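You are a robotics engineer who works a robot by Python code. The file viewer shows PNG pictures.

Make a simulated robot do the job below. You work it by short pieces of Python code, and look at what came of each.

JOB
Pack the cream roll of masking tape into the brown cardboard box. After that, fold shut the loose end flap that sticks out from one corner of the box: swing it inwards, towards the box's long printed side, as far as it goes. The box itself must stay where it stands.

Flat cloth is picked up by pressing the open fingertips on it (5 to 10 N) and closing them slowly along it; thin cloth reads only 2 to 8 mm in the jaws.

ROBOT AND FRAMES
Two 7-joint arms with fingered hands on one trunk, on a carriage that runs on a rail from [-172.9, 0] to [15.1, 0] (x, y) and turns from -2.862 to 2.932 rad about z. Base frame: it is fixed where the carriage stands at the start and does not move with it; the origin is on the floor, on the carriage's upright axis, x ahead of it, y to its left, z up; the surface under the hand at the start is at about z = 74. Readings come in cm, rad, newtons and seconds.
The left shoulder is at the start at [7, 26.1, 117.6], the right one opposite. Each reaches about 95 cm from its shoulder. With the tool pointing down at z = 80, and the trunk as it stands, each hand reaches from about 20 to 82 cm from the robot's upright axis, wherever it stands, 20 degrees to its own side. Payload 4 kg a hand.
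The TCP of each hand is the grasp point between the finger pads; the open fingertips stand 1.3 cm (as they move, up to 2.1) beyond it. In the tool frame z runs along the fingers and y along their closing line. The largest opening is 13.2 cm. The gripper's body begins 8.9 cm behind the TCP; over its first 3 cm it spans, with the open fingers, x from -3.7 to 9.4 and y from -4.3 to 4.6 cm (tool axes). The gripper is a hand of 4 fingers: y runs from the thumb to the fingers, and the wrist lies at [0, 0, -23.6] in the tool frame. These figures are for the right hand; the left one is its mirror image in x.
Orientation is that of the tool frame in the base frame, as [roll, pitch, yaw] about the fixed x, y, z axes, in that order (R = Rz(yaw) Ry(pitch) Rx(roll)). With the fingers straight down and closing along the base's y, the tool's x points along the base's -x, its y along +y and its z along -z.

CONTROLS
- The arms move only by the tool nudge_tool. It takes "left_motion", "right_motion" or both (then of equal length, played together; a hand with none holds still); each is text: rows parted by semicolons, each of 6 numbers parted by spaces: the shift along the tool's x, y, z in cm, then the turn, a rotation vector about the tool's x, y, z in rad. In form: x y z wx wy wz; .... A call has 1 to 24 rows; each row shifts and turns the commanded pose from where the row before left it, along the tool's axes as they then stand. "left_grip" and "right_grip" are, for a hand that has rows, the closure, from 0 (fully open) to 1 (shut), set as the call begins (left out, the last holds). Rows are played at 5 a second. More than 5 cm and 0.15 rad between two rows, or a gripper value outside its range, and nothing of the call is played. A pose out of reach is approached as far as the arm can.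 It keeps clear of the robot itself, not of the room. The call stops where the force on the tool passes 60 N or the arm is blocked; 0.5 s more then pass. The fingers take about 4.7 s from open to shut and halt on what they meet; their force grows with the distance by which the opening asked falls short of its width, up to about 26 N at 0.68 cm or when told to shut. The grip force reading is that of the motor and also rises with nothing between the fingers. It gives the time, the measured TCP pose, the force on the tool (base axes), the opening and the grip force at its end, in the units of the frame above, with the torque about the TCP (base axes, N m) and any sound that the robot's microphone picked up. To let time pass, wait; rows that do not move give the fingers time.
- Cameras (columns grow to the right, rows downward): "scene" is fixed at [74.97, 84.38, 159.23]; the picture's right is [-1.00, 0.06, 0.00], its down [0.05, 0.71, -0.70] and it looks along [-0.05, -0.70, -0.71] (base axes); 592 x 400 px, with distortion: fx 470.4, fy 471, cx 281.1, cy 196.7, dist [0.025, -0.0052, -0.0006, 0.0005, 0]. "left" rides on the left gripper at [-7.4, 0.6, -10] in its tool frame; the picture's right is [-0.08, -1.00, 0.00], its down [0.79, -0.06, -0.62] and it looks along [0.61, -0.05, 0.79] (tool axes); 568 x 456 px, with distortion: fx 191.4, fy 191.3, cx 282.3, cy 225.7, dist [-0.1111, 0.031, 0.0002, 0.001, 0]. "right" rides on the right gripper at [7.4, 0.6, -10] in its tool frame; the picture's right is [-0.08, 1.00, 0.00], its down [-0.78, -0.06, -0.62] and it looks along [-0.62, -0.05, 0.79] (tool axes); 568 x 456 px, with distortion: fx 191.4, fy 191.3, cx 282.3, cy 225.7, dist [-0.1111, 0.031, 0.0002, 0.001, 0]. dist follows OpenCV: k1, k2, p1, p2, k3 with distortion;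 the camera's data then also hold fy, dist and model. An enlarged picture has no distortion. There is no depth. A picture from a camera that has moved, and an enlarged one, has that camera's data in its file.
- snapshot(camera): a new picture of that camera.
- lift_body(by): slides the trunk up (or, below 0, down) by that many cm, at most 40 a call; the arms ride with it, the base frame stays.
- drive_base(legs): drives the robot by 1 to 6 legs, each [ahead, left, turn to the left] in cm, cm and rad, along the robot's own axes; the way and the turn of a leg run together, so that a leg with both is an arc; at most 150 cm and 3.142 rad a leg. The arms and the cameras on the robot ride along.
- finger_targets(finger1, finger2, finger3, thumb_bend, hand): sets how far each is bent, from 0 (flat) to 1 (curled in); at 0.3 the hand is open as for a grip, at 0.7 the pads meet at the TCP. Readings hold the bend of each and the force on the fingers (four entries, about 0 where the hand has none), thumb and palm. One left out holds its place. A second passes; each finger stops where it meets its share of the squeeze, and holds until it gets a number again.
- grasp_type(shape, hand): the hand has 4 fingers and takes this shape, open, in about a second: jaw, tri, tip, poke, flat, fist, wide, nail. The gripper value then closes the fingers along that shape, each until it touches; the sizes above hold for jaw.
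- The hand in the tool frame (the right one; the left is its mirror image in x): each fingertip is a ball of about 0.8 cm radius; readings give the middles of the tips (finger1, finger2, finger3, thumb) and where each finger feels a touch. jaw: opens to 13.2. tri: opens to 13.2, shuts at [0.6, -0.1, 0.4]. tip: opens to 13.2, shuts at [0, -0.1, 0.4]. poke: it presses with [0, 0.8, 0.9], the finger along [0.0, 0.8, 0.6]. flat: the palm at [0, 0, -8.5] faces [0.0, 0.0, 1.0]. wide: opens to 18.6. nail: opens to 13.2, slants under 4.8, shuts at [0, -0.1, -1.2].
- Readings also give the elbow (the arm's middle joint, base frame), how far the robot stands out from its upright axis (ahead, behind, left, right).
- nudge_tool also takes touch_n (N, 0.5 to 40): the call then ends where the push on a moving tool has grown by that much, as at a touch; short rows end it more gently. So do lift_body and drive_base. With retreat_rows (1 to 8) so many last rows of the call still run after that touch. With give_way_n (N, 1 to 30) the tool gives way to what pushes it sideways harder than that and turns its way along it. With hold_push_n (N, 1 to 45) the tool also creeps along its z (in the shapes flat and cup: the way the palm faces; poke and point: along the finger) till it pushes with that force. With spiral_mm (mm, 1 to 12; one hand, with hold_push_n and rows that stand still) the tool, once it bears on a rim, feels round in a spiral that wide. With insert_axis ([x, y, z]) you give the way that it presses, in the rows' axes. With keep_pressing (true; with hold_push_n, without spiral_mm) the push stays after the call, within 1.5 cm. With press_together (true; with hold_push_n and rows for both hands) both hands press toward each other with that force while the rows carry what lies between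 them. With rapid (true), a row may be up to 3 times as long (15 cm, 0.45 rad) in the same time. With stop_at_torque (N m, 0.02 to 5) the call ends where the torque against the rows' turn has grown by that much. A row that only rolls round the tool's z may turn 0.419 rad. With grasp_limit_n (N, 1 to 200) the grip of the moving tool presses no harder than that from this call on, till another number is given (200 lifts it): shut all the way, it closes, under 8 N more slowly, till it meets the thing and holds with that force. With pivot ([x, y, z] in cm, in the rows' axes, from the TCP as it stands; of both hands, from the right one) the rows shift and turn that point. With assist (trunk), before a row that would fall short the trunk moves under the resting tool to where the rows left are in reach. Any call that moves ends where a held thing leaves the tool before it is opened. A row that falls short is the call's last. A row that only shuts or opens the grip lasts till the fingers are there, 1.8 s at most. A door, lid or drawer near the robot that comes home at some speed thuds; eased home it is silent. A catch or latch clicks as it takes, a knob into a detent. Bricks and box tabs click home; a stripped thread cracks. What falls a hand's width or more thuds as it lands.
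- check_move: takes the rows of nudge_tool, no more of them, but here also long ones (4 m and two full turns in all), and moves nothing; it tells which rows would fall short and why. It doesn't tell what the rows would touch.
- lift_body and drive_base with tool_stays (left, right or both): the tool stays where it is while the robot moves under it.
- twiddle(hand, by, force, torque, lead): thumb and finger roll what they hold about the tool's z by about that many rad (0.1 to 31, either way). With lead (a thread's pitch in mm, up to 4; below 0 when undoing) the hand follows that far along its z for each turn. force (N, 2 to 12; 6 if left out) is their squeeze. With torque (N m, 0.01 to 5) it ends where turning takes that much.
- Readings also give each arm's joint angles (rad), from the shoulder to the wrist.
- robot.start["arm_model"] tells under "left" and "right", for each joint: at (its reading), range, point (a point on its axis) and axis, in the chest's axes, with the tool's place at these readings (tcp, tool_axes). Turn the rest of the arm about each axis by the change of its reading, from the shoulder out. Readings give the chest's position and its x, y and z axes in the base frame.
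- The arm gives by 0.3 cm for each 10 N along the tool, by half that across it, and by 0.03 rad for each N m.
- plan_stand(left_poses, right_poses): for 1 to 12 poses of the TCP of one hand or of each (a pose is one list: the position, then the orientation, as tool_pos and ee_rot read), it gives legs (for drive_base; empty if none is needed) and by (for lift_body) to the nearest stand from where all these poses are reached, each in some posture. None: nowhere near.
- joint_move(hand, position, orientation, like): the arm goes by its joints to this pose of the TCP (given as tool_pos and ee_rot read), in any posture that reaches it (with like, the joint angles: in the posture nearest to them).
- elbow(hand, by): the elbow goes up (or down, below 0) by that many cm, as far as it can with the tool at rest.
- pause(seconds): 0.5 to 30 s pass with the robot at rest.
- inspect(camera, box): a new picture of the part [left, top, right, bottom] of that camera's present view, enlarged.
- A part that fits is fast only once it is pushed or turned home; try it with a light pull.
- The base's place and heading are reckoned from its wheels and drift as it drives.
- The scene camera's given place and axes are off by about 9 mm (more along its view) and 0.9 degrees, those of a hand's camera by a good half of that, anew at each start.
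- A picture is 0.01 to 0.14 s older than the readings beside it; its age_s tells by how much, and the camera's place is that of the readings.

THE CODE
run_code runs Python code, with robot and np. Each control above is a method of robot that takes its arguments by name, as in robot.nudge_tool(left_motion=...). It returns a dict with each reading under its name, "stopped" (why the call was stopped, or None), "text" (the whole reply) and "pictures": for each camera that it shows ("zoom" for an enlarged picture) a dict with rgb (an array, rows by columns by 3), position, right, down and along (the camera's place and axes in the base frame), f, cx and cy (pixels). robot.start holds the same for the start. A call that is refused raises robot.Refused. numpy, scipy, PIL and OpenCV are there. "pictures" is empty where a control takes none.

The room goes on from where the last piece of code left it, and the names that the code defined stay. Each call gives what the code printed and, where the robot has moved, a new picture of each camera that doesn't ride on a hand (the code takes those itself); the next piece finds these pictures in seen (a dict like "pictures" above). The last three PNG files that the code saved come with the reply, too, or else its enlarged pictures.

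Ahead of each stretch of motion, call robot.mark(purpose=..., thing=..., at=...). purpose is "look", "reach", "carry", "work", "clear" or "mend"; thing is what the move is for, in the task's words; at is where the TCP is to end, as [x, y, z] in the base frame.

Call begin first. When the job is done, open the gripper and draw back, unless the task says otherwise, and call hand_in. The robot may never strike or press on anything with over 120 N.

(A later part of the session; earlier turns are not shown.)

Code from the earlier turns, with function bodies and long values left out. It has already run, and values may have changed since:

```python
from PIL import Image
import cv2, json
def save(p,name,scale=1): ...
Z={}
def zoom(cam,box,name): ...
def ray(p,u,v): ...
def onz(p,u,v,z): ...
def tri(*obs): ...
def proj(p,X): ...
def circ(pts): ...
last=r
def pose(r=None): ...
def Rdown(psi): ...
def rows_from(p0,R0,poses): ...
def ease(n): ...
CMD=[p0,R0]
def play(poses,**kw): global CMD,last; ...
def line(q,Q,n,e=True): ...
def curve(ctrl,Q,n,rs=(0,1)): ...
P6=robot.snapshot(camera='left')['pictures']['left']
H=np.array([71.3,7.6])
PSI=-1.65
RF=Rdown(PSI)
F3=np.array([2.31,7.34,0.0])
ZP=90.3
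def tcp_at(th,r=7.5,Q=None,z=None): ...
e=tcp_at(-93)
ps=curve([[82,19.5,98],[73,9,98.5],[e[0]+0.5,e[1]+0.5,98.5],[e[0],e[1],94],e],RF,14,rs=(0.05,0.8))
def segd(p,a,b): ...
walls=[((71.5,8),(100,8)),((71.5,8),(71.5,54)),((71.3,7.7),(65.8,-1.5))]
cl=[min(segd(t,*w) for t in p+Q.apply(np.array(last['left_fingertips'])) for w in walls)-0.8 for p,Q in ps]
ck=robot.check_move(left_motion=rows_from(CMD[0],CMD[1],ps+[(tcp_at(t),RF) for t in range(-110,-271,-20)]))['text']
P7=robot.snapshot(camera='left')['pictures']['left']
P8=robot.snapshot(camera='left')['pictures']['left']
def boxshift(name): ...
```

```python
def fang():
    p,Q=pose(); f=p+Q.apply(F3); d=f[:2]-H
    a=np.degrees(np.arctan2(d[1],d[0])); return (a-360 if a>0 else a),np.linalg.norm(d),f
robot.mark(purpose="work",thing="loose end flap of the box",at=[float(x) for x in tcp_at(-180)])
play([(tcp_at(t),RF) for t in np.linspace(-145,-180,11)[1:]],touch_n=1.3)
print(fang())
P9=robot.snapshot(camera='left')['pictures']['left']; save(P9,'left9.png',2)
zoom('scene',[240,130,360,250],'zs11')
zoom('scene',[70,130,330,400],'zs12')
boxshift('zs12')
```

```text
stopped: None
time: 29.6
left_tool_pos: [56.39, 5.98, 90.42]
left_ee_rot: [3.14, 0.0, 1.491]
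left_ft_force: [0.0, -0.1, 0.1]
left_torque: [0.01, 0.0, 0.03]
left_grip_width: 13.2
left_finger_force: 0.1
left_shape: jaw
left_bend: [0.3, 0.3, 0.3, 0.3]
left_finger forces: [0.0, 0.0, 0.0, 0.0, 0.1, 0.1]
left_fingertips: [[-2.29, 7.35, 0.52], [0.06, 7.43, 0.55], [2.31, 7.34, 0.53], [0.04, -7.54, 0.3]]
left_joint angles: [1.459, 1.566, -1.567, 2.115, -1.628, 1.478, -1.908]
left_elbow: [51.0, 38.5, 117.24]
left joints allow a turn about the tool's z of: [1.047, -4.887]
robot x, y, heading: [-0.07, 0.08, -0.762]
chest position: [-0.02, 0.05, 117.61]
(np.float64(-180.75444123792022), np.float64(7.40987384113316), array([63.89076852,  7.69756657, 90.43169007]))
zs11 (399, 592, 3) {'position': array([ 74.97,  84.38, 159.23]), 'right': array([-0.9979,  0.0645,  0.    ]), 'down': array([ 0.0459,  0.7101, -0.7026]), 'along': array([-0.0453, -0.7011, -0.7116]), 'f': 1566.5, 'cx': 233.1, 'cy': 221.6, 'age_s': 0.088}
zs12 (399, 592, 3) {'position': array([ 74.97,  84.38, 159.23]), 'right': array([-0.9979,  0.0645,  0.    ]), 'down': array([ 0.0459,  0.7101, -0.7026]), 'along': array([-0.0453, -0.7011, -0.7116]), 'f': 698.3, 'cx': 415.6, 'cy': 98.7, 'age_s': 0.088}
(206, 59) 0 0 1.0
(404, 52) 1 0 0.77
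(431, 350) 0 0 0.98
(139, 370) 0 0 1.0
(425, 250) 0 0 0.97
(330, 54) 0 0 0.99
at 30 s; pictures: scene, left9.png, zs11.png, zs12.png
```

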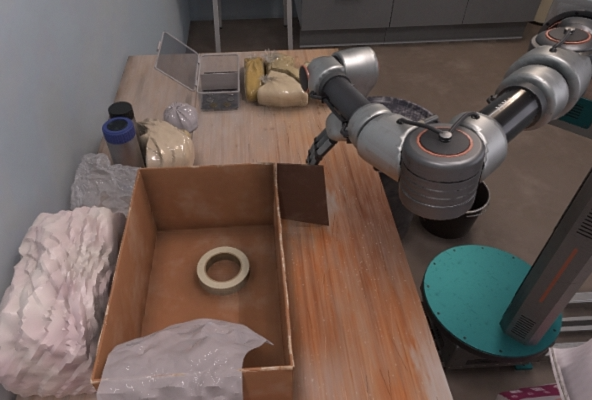

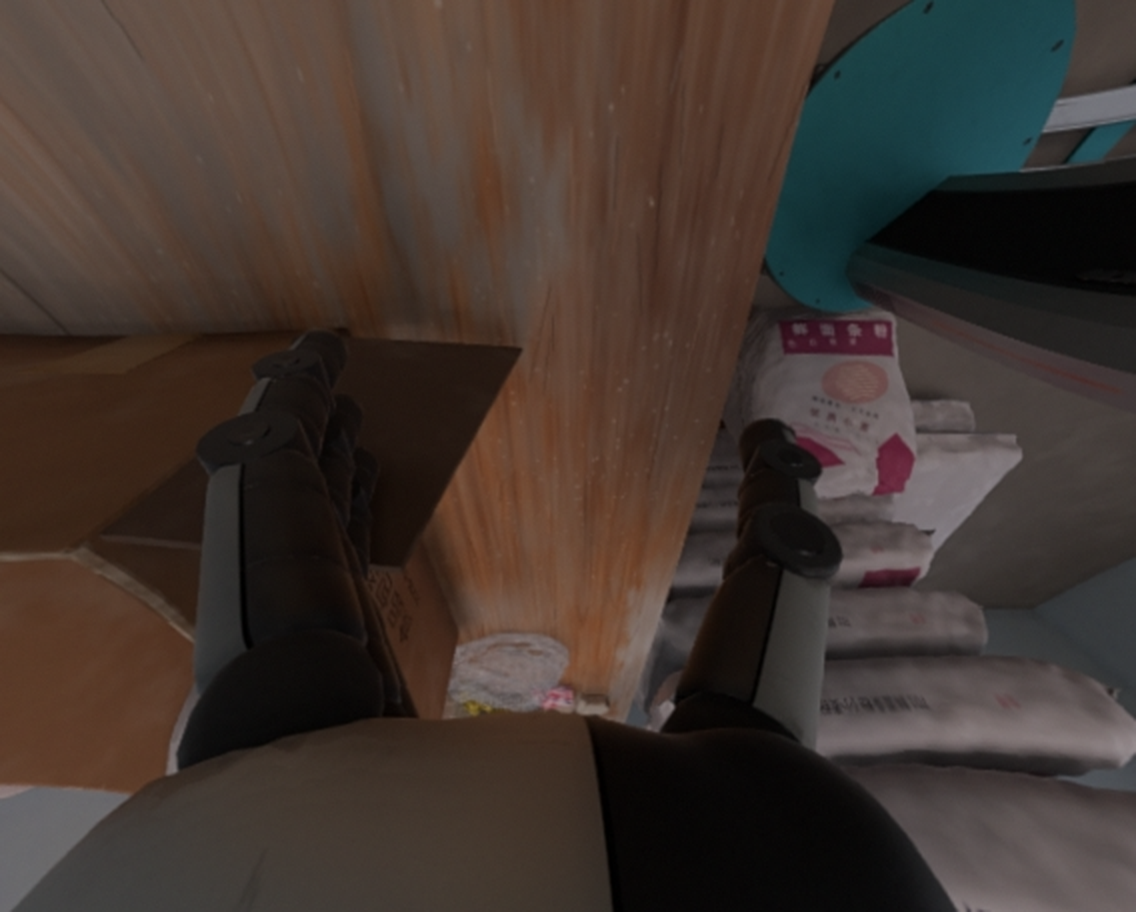

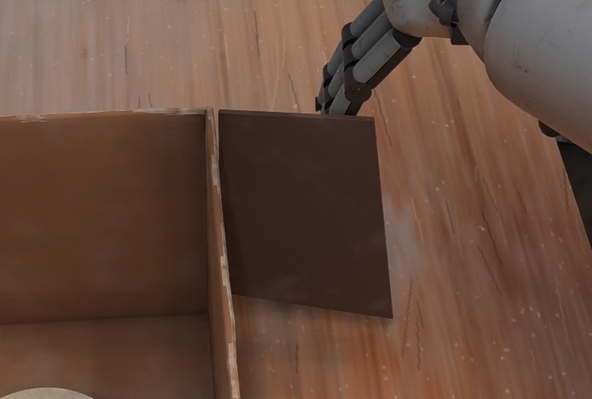

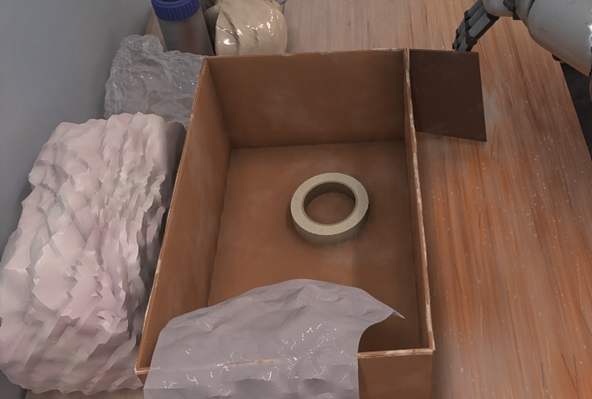

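```python
robot.mark(purpose="work",thing="loose end flap of the box",at=[float(x) for x in tcp_at(-212)])
play([(tcp_at(t),RF) for t in np.linspace(-180,-212,11)[1:]],touch_n=1.2)
print(fang())
P10=robot.snapshot(camera='left')['pictures']['left']; save(P10,'left10.png',2)
zoom('scene',[240,145,360,265],'zs13')
zoom('scene',[70,130,330,400],'zs14')
boxshift('zs14')
```

```text
stopped: stopped in row 3 (left hand): the force on the tool changed by as much as was asked; the commanded pose now lies on the row's line, as far along as the tool got
time: 30.6
left_tool_pos: [56.43, 6.39, 90.49]
left_ee_rot: [3.14, -0.002, 1.491]
left_ft_force: [-0.2, 0.6, 0.7]
left_torque: [0.0, 0.0, 0.01]
left_grip_width: 13.2
left_finger_force: 0.1
left_shape: jaw
left_bend: [0.3, 0.3, 0.3, 0.3]
left_finger forces: [0.0, 0.1, 0.1, 0.0, 0.0, 0.0]
left_fingertips: [[-2.29, 7.35, 0.52], [0.06, 7.43, 0.55], [2.28, 7.27, 0.55], [0.04, -7.54, 0.3]]
left_joint angles: [1.456, 1.574, -1.566, 2.115, -1.628, 1.48, -1.916]
left_elbow: [51.09, 38.86, 117.24]
left joints allow a turn about the tool's z of: [1.047, -4.887]
robot x, y, heading: [-0.06, 0.09, -0.762]
chest position: [0.01, 0.03, 117.61]
heard: thud
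stopped in row 3 (left hand): the force on the tool changed by as much as was asked; the commanded pose now lies on the row's line, as far along as the tool got
(np.float64(-183.93989054226833), np.float64(7.3866908000616025), array([63.93076629,  8.10753866, 90.50631005]))
zs13 (399, 592, 3) {'position': array([ 74.97,  84.38, 159.23]), 'right': array([-0.9979,  0.0645,  0.    ]), 'down': array([ 0.0459,  0.7101, -0.7026]), 'along': array([-0.0453, -0.7011, -0.7116]), 'f': 1566.5, 'cx': 233.1, 'cy': 171.9, 'age_s': 0.066}
zs14 (399, 592, 3) {'position': array([ 74.97,  84.38, 159.23]), 'right': array([-0.9979,  0.0645,  0.    ]), 'down': array([ 0.0459,  0.7101, -0.7026]), 'along': array([-0.0453, -0.7011, -0.7116]), 'f': 698.3, 'cx': 415.6, 'cy': 98.7, 'age_s': 0.066}
(206, 59) 0 0 0.92
(404, 52) 2 1 0.78
(431, 350) -2 3 0.96
(139, 370) -2 2 0.92
(425, 250) -1 2 0.96
(330, 54) 0 1 0.99
at 31 s; pictures: scene, left10.png, zs13.png, zs14.png
```

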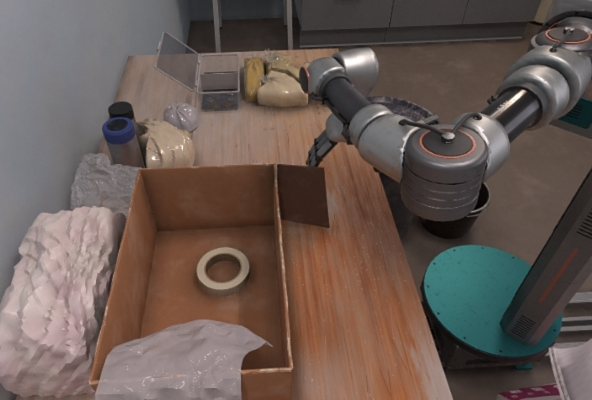

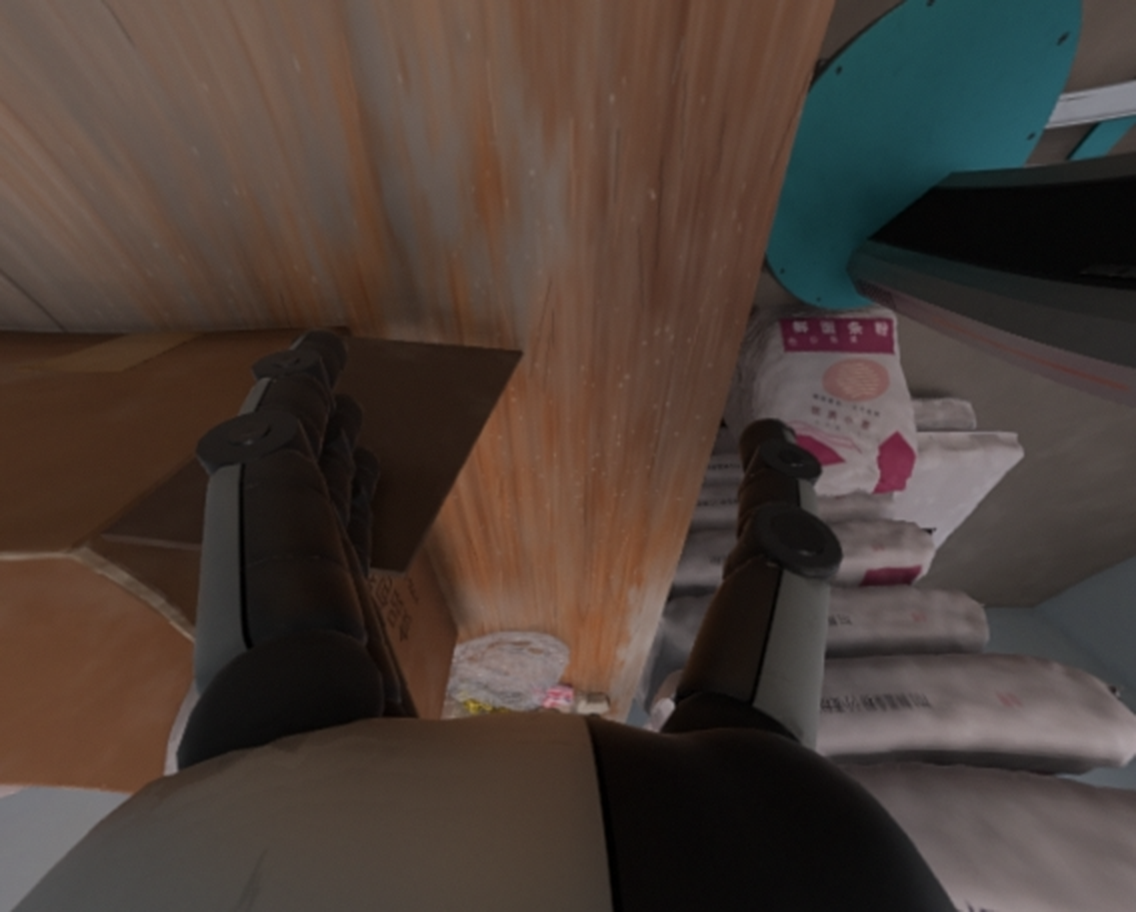

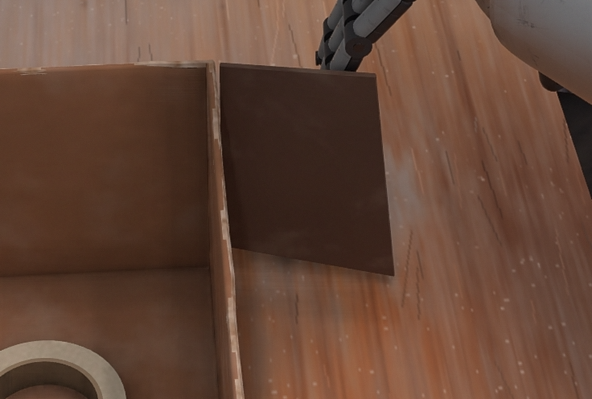

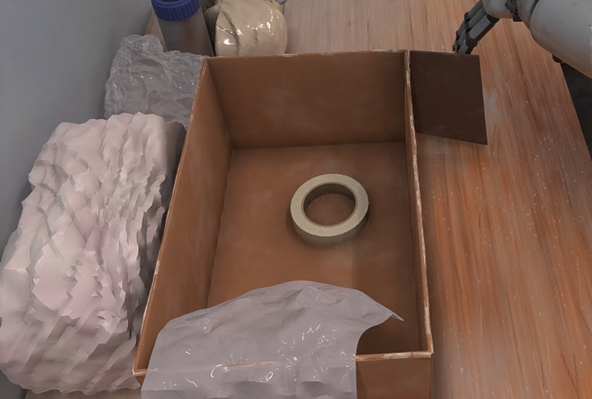

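```python
print('bottom free now',tri((Z['zs13'],394,275),(P10,261,175.5)),'start',tri((Z['zs8'],291,266),(P7,265,135.5)))
print('top free now',tri((Z['zs13'],375,74),(P10,202,285)))
for n,(a,b) in {'zs1':((218,176),(281,92)),'zs9':((219,175),(353,133)),'zs11':((219,111),(373,118)),'zs13':((220,65),(375,75))}.items():
    A=onz(Z[n],*a,91.7);B=onz(Z[n],*b,91.7);d=B-A
    print(n,A.round(2),B.round(2),round(np.degrees(np.arctan2(d[1],d[0]))%360-360,1),np.linalg.norm(d).round(2))
for (u,v),(du,dv) in [((206,59),(0,0)),((431,350),(-2,3)),((139,370),(-2,2))]:
    print((onz(Z['zs2'],u+du,v+dv,92)-onz(Z['zs2'],u,v,92)).round(2))
p=zoom('left',[150,140,300,260],'zl8'); Image.fromarray(np.clip(np.asarray(p['rgb'])*1.7,0,255).astype(np.uint8)).save('zl8.png')
zoom('scene',[270,195,345,245],'zs15')
PR=robot.snapshot(camera='right')['pictures']['right']; print(proj(PR,[[60,10,74.5],[71,8,93]])); save(PR,'right1.png',2)
```

```text
bottom free now (array([59.15, 10.81, 73.34]), [0.61, 0.61]) start (array([65.34, -2.93, 72.9 ]), [0.57, 0.57])
top free now (array([61.66, 10.44, 92.75]), [0.55, 0.55])
zs1 [70.99  7.55 91.7 ] [66.14 -0.94 91.7 ] -119.8 9.77
zs9 [70.92  7.45 91.7 ] [61.69  3.77 91.7 ] -158.3 9.93
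zs11 [70.93  7.69 91.7 ] [61.01  9.02 91.7 ] -187.6 10.01
zs13 [70.89  8.05 91.7 ] [60.97  9.67 91.7 ] -189.2 10.05
[0. 0. 0.]
[0.22 0.3  0.  ]
[0.15 0.19 0.  ]
zl8 (453, 568, 3) {'position': array([ 56.49,  -1.05, 100.52]), 'right': array([-1.    ,  0.0031, -0.    ]), 'down': array([0.0024, 0.786 , 0.6182]), 'along': array([ 0.002 ,  0.6182, -0.786 ]), 'f': 674.8, 'cx': 503.1, 'cy': 325.1, 'age_s': 0.078}
zs15 (399, 592, 3) {'position': array([ 74.97,  84.38, 159.23]), 'right': array([-0.9979,  0.0645,  0.    ]), 'down': array([ 0.0459,  0.7101, -0.7026]), 'along': array([-0.0453, -0.7011, -0.7116]), 'f': 3715.5, 'cx': 87.3, 'cy': 15.6, 'age_s': 0.066}
[[ 667.50095627  -56.8085059 ]
 [1236.52721722 -161.92523746]]
at 31 s; pictures: zl8.png, zs15.png, right1.png
```

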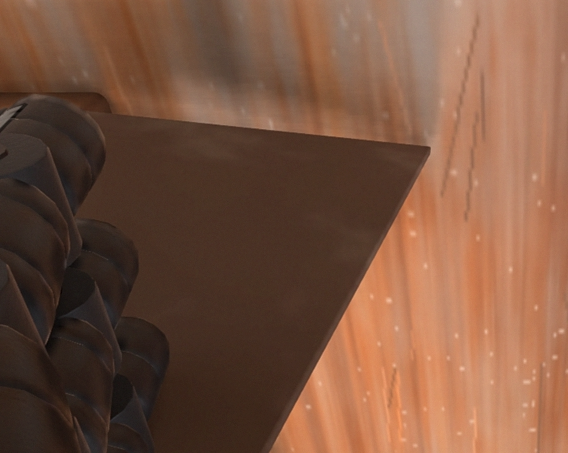

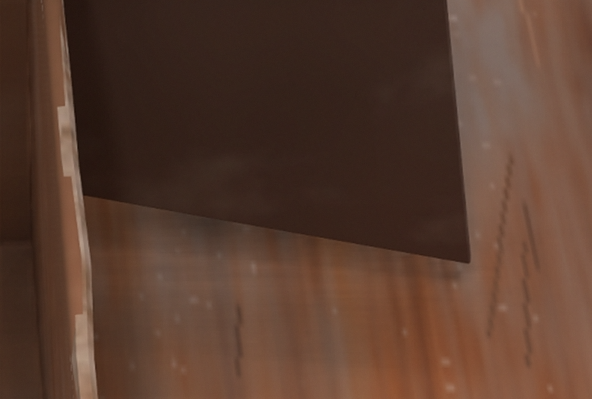

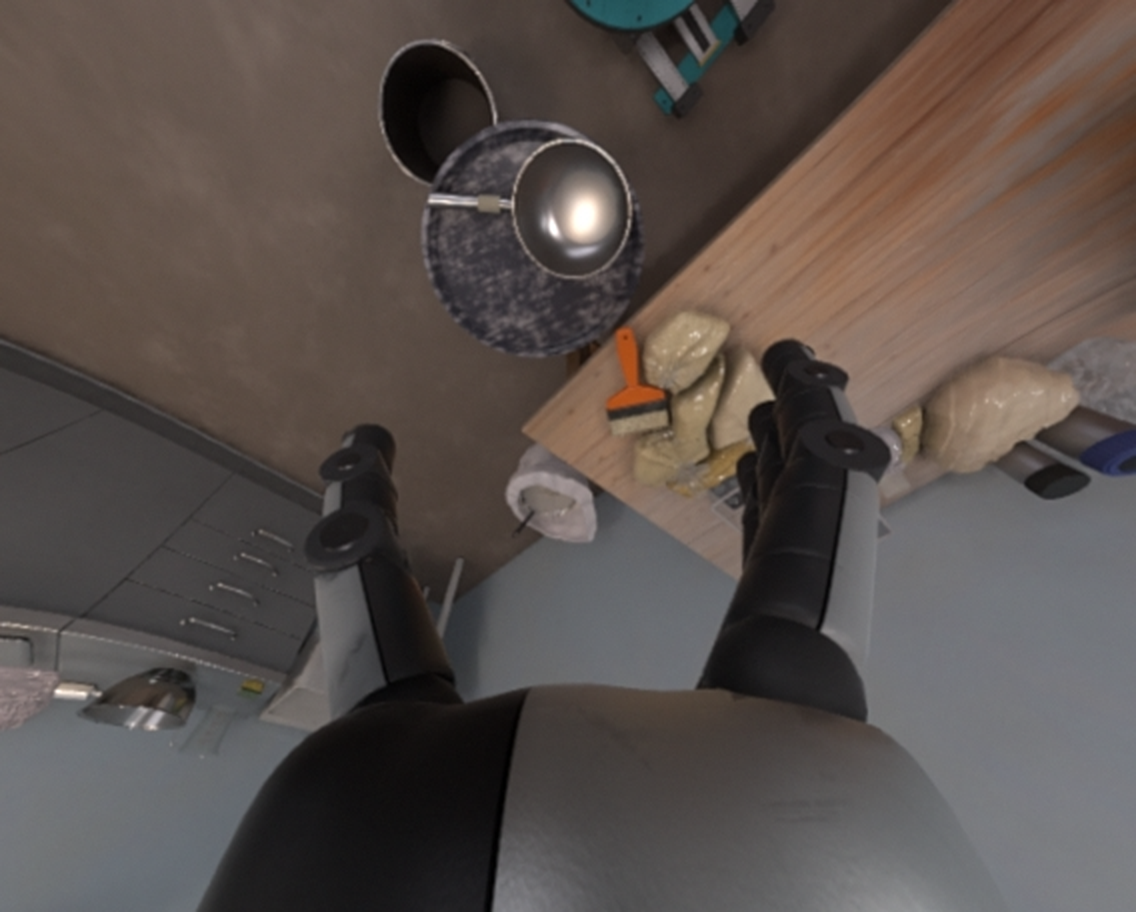

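```python
p,Q=pose()
end=[p[0]-3,p[1]-7,106]
robot.mark(purpose="clear",thing="loose end flap of the box",at=[float(x) for x in end])
ps=curve([[p[0]-0.3,p[1]-3,p[2]+1],[p[0]-1.5,p[1]-6,97],end],CMD[1],7)
ck=robot.check_move(left_motion=rows_from(CMD[0],CMD[1],ps))['text']; print(ck)
if ck.startswith('every row'): play(ps)
P11=robot.snapshot(camera='left')['pictures']['left']; save(P11,'left11.png',2)
zoom('scene',[240,145,360,265],'zs16')
zoom('scene',[70,130,330,400],'zs17')
boxshift('zs17')
```

```text
every row is in reach
left fingertips at the last pose, as now bent (base frame): [[60.6, -3.6, 105.4], [60.8, -1.3, 105.4], [60.9, 1.0, 105.4], [45.8, -0.1, 105.7]]
stopped: None
time: 32.5
left_tool_pos: [53.38, -0.81, 105.92]
left_ee_rot: [3.14, -0.002, 1.491]
left_ft_force: [1.1, 0.8, -0.3]
left_torque: [-0.02, 0.0, 0.01]
left_grip_width: 13.2
left_finger_force: 0.1
left_shape: jaw
left_bend: [0.3, 0.3, 0.3, 0.3]
left_finger forces: [0.1, 0.1, 0.0, 0.0, 0.1, 0.1]
left_fingertips: [[-2.29, 7.35, 0.52], [0.06, 7.43, 0.55], [2.28, 7.27, 0.55], [0.04, -7.54, 0.3]]
left_joint angles: [1.71, 1.309, -1.37, 2.077, -1.372, 1.847, -1.662]
left_elbow: [56.37, 31.21, 120.02]
left joints allow a turn about the tool's z of: [1.222, -4.538]
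robot x, y, heading: [-0.07, 0.09, -0.762]
chest position: [-0.02, 0.03, 117.59]
zs16 (399, 592, 3) {'position': array([ 74.97,  84.38, 159.23]), 'right': array([-0.9979,  0.0645,  0.    ]), 'down': array([ 0.0459,  0.7101, -0.7026]), 'along': array([-0.0453, -0.7011, -0.7116]), 'f': 1566.5, 'cx': 233.1, 'cy': 171.9, 'age_s': 0.088}
zs17 (399, 592, 3) {'position': array([ 74.97,  84.38, 159.23]), 'right': array([-0.9979,  0.0645,  0.    ]), 'down': array([ 0.0459,  0.7101, -0.7026]), 'along': array([-0.0453, -0.7011, -0.7116]), 'f': 698.3, 'cx': 415.6, 'cy': 98.7, 'age_s': 0.088}
(206, 59) 0 0 0.92
(404, 52) 2 2 0.78
(431, 350) -2 3 0.97
(139, 370) -2 2 0.93
(425, 250) -1 2 0.97
(330, 54) 0 1 0.98
at 32 s; pictures: scene, left11.png, zs16.png, zs17.png
```

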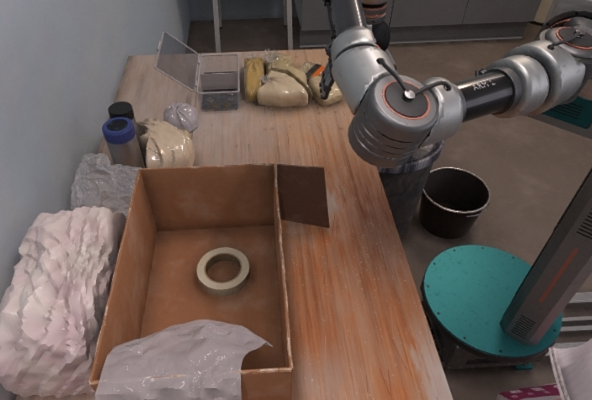

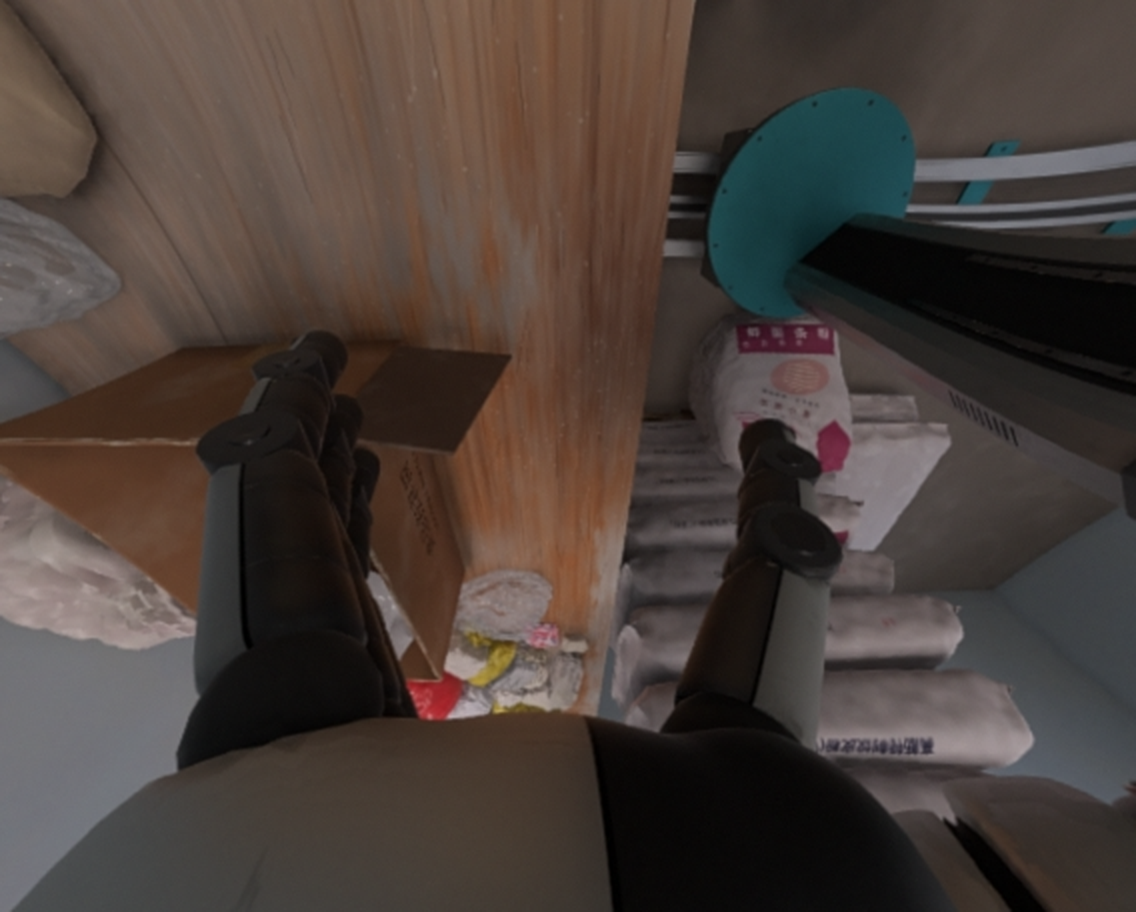

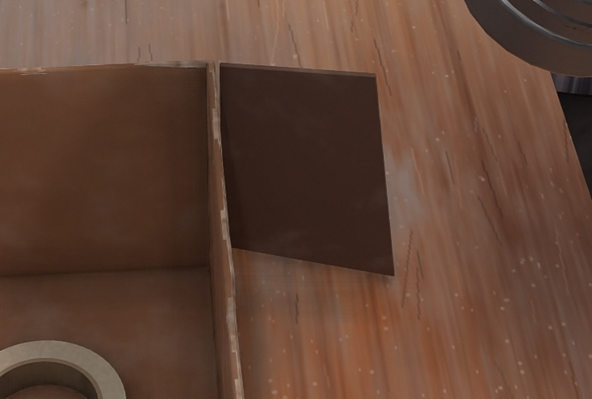

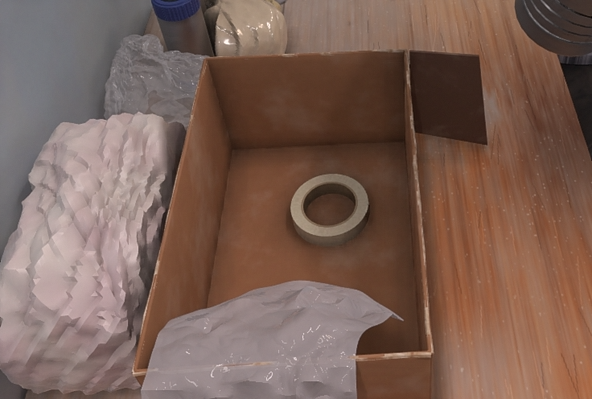

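```python
p=zoom('left',[215,140,305,212],'zl9'); Image.fromarray(np.clip(np.asarray(p['rgb'])*1.7,0,255).astype(np.uint8)).save('zl9.png')
# parallax of the flap's corner against a scratch in the table top, seen from two opposite sides
for z in (74,):
    a=onz(Z['zl8'],430,148,z)-onz(Z['zl8'],466,219,z); b=onz(Z['zs15'],470,263,z)-onz(Z['zs15'],521,368,z)
    da=ray(Z['zl8'],430,148)[1]; db=ray(Z['zs15'],470,263)[1]
    print(a.round(2),b.round(2),'corner over table by',round((a[1]-b[1]+0.4)/(da[1]/-da[2]-db[1]/-db[2]),2))
    a=onz(Z['zl8'],430,148,z)-onz(Z['zl8'],442,198,z); b=onz(Z['zs15'],470,263,z)-onz(Z['zs15'],489,338,z)
    print(a.round(2),b.round(2),'corner over table by',round((a[1]-b[1]+0.4)/(da[1]/-da[2]-db[1]/-db[2]),2))
```

```text
zl9 (453, 568, 3) {'position': array([ 53.29,  -8.11, 115.95]), 'right': array([-1.    ,  0.0037, -0.0012]), 'down': array([0.0022, 0.7866, 0.6174]), 'along': array([ 0.0032,  0.6174, -0.7866]), 'f': 1153.5, 'cx': 424.3, 'cy': 535.9, 'age_s': 0.066}
[ 1.37 -3.34  0.  ] [ 0.94 -4.15  0.  ] corner over table by 0.94
[ 0.36 -2.3   0.  ] [ 0.16 -2.95  0.  ] corner over table by 0.82
at 32 s; pictures: zl9.png
```

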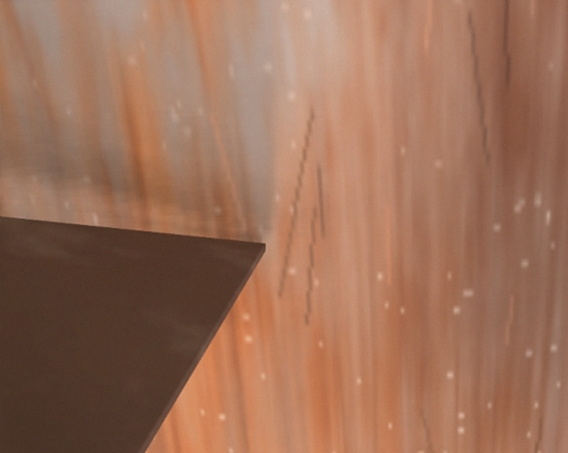

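Request:
hand_in()

```text
Handed in.
```

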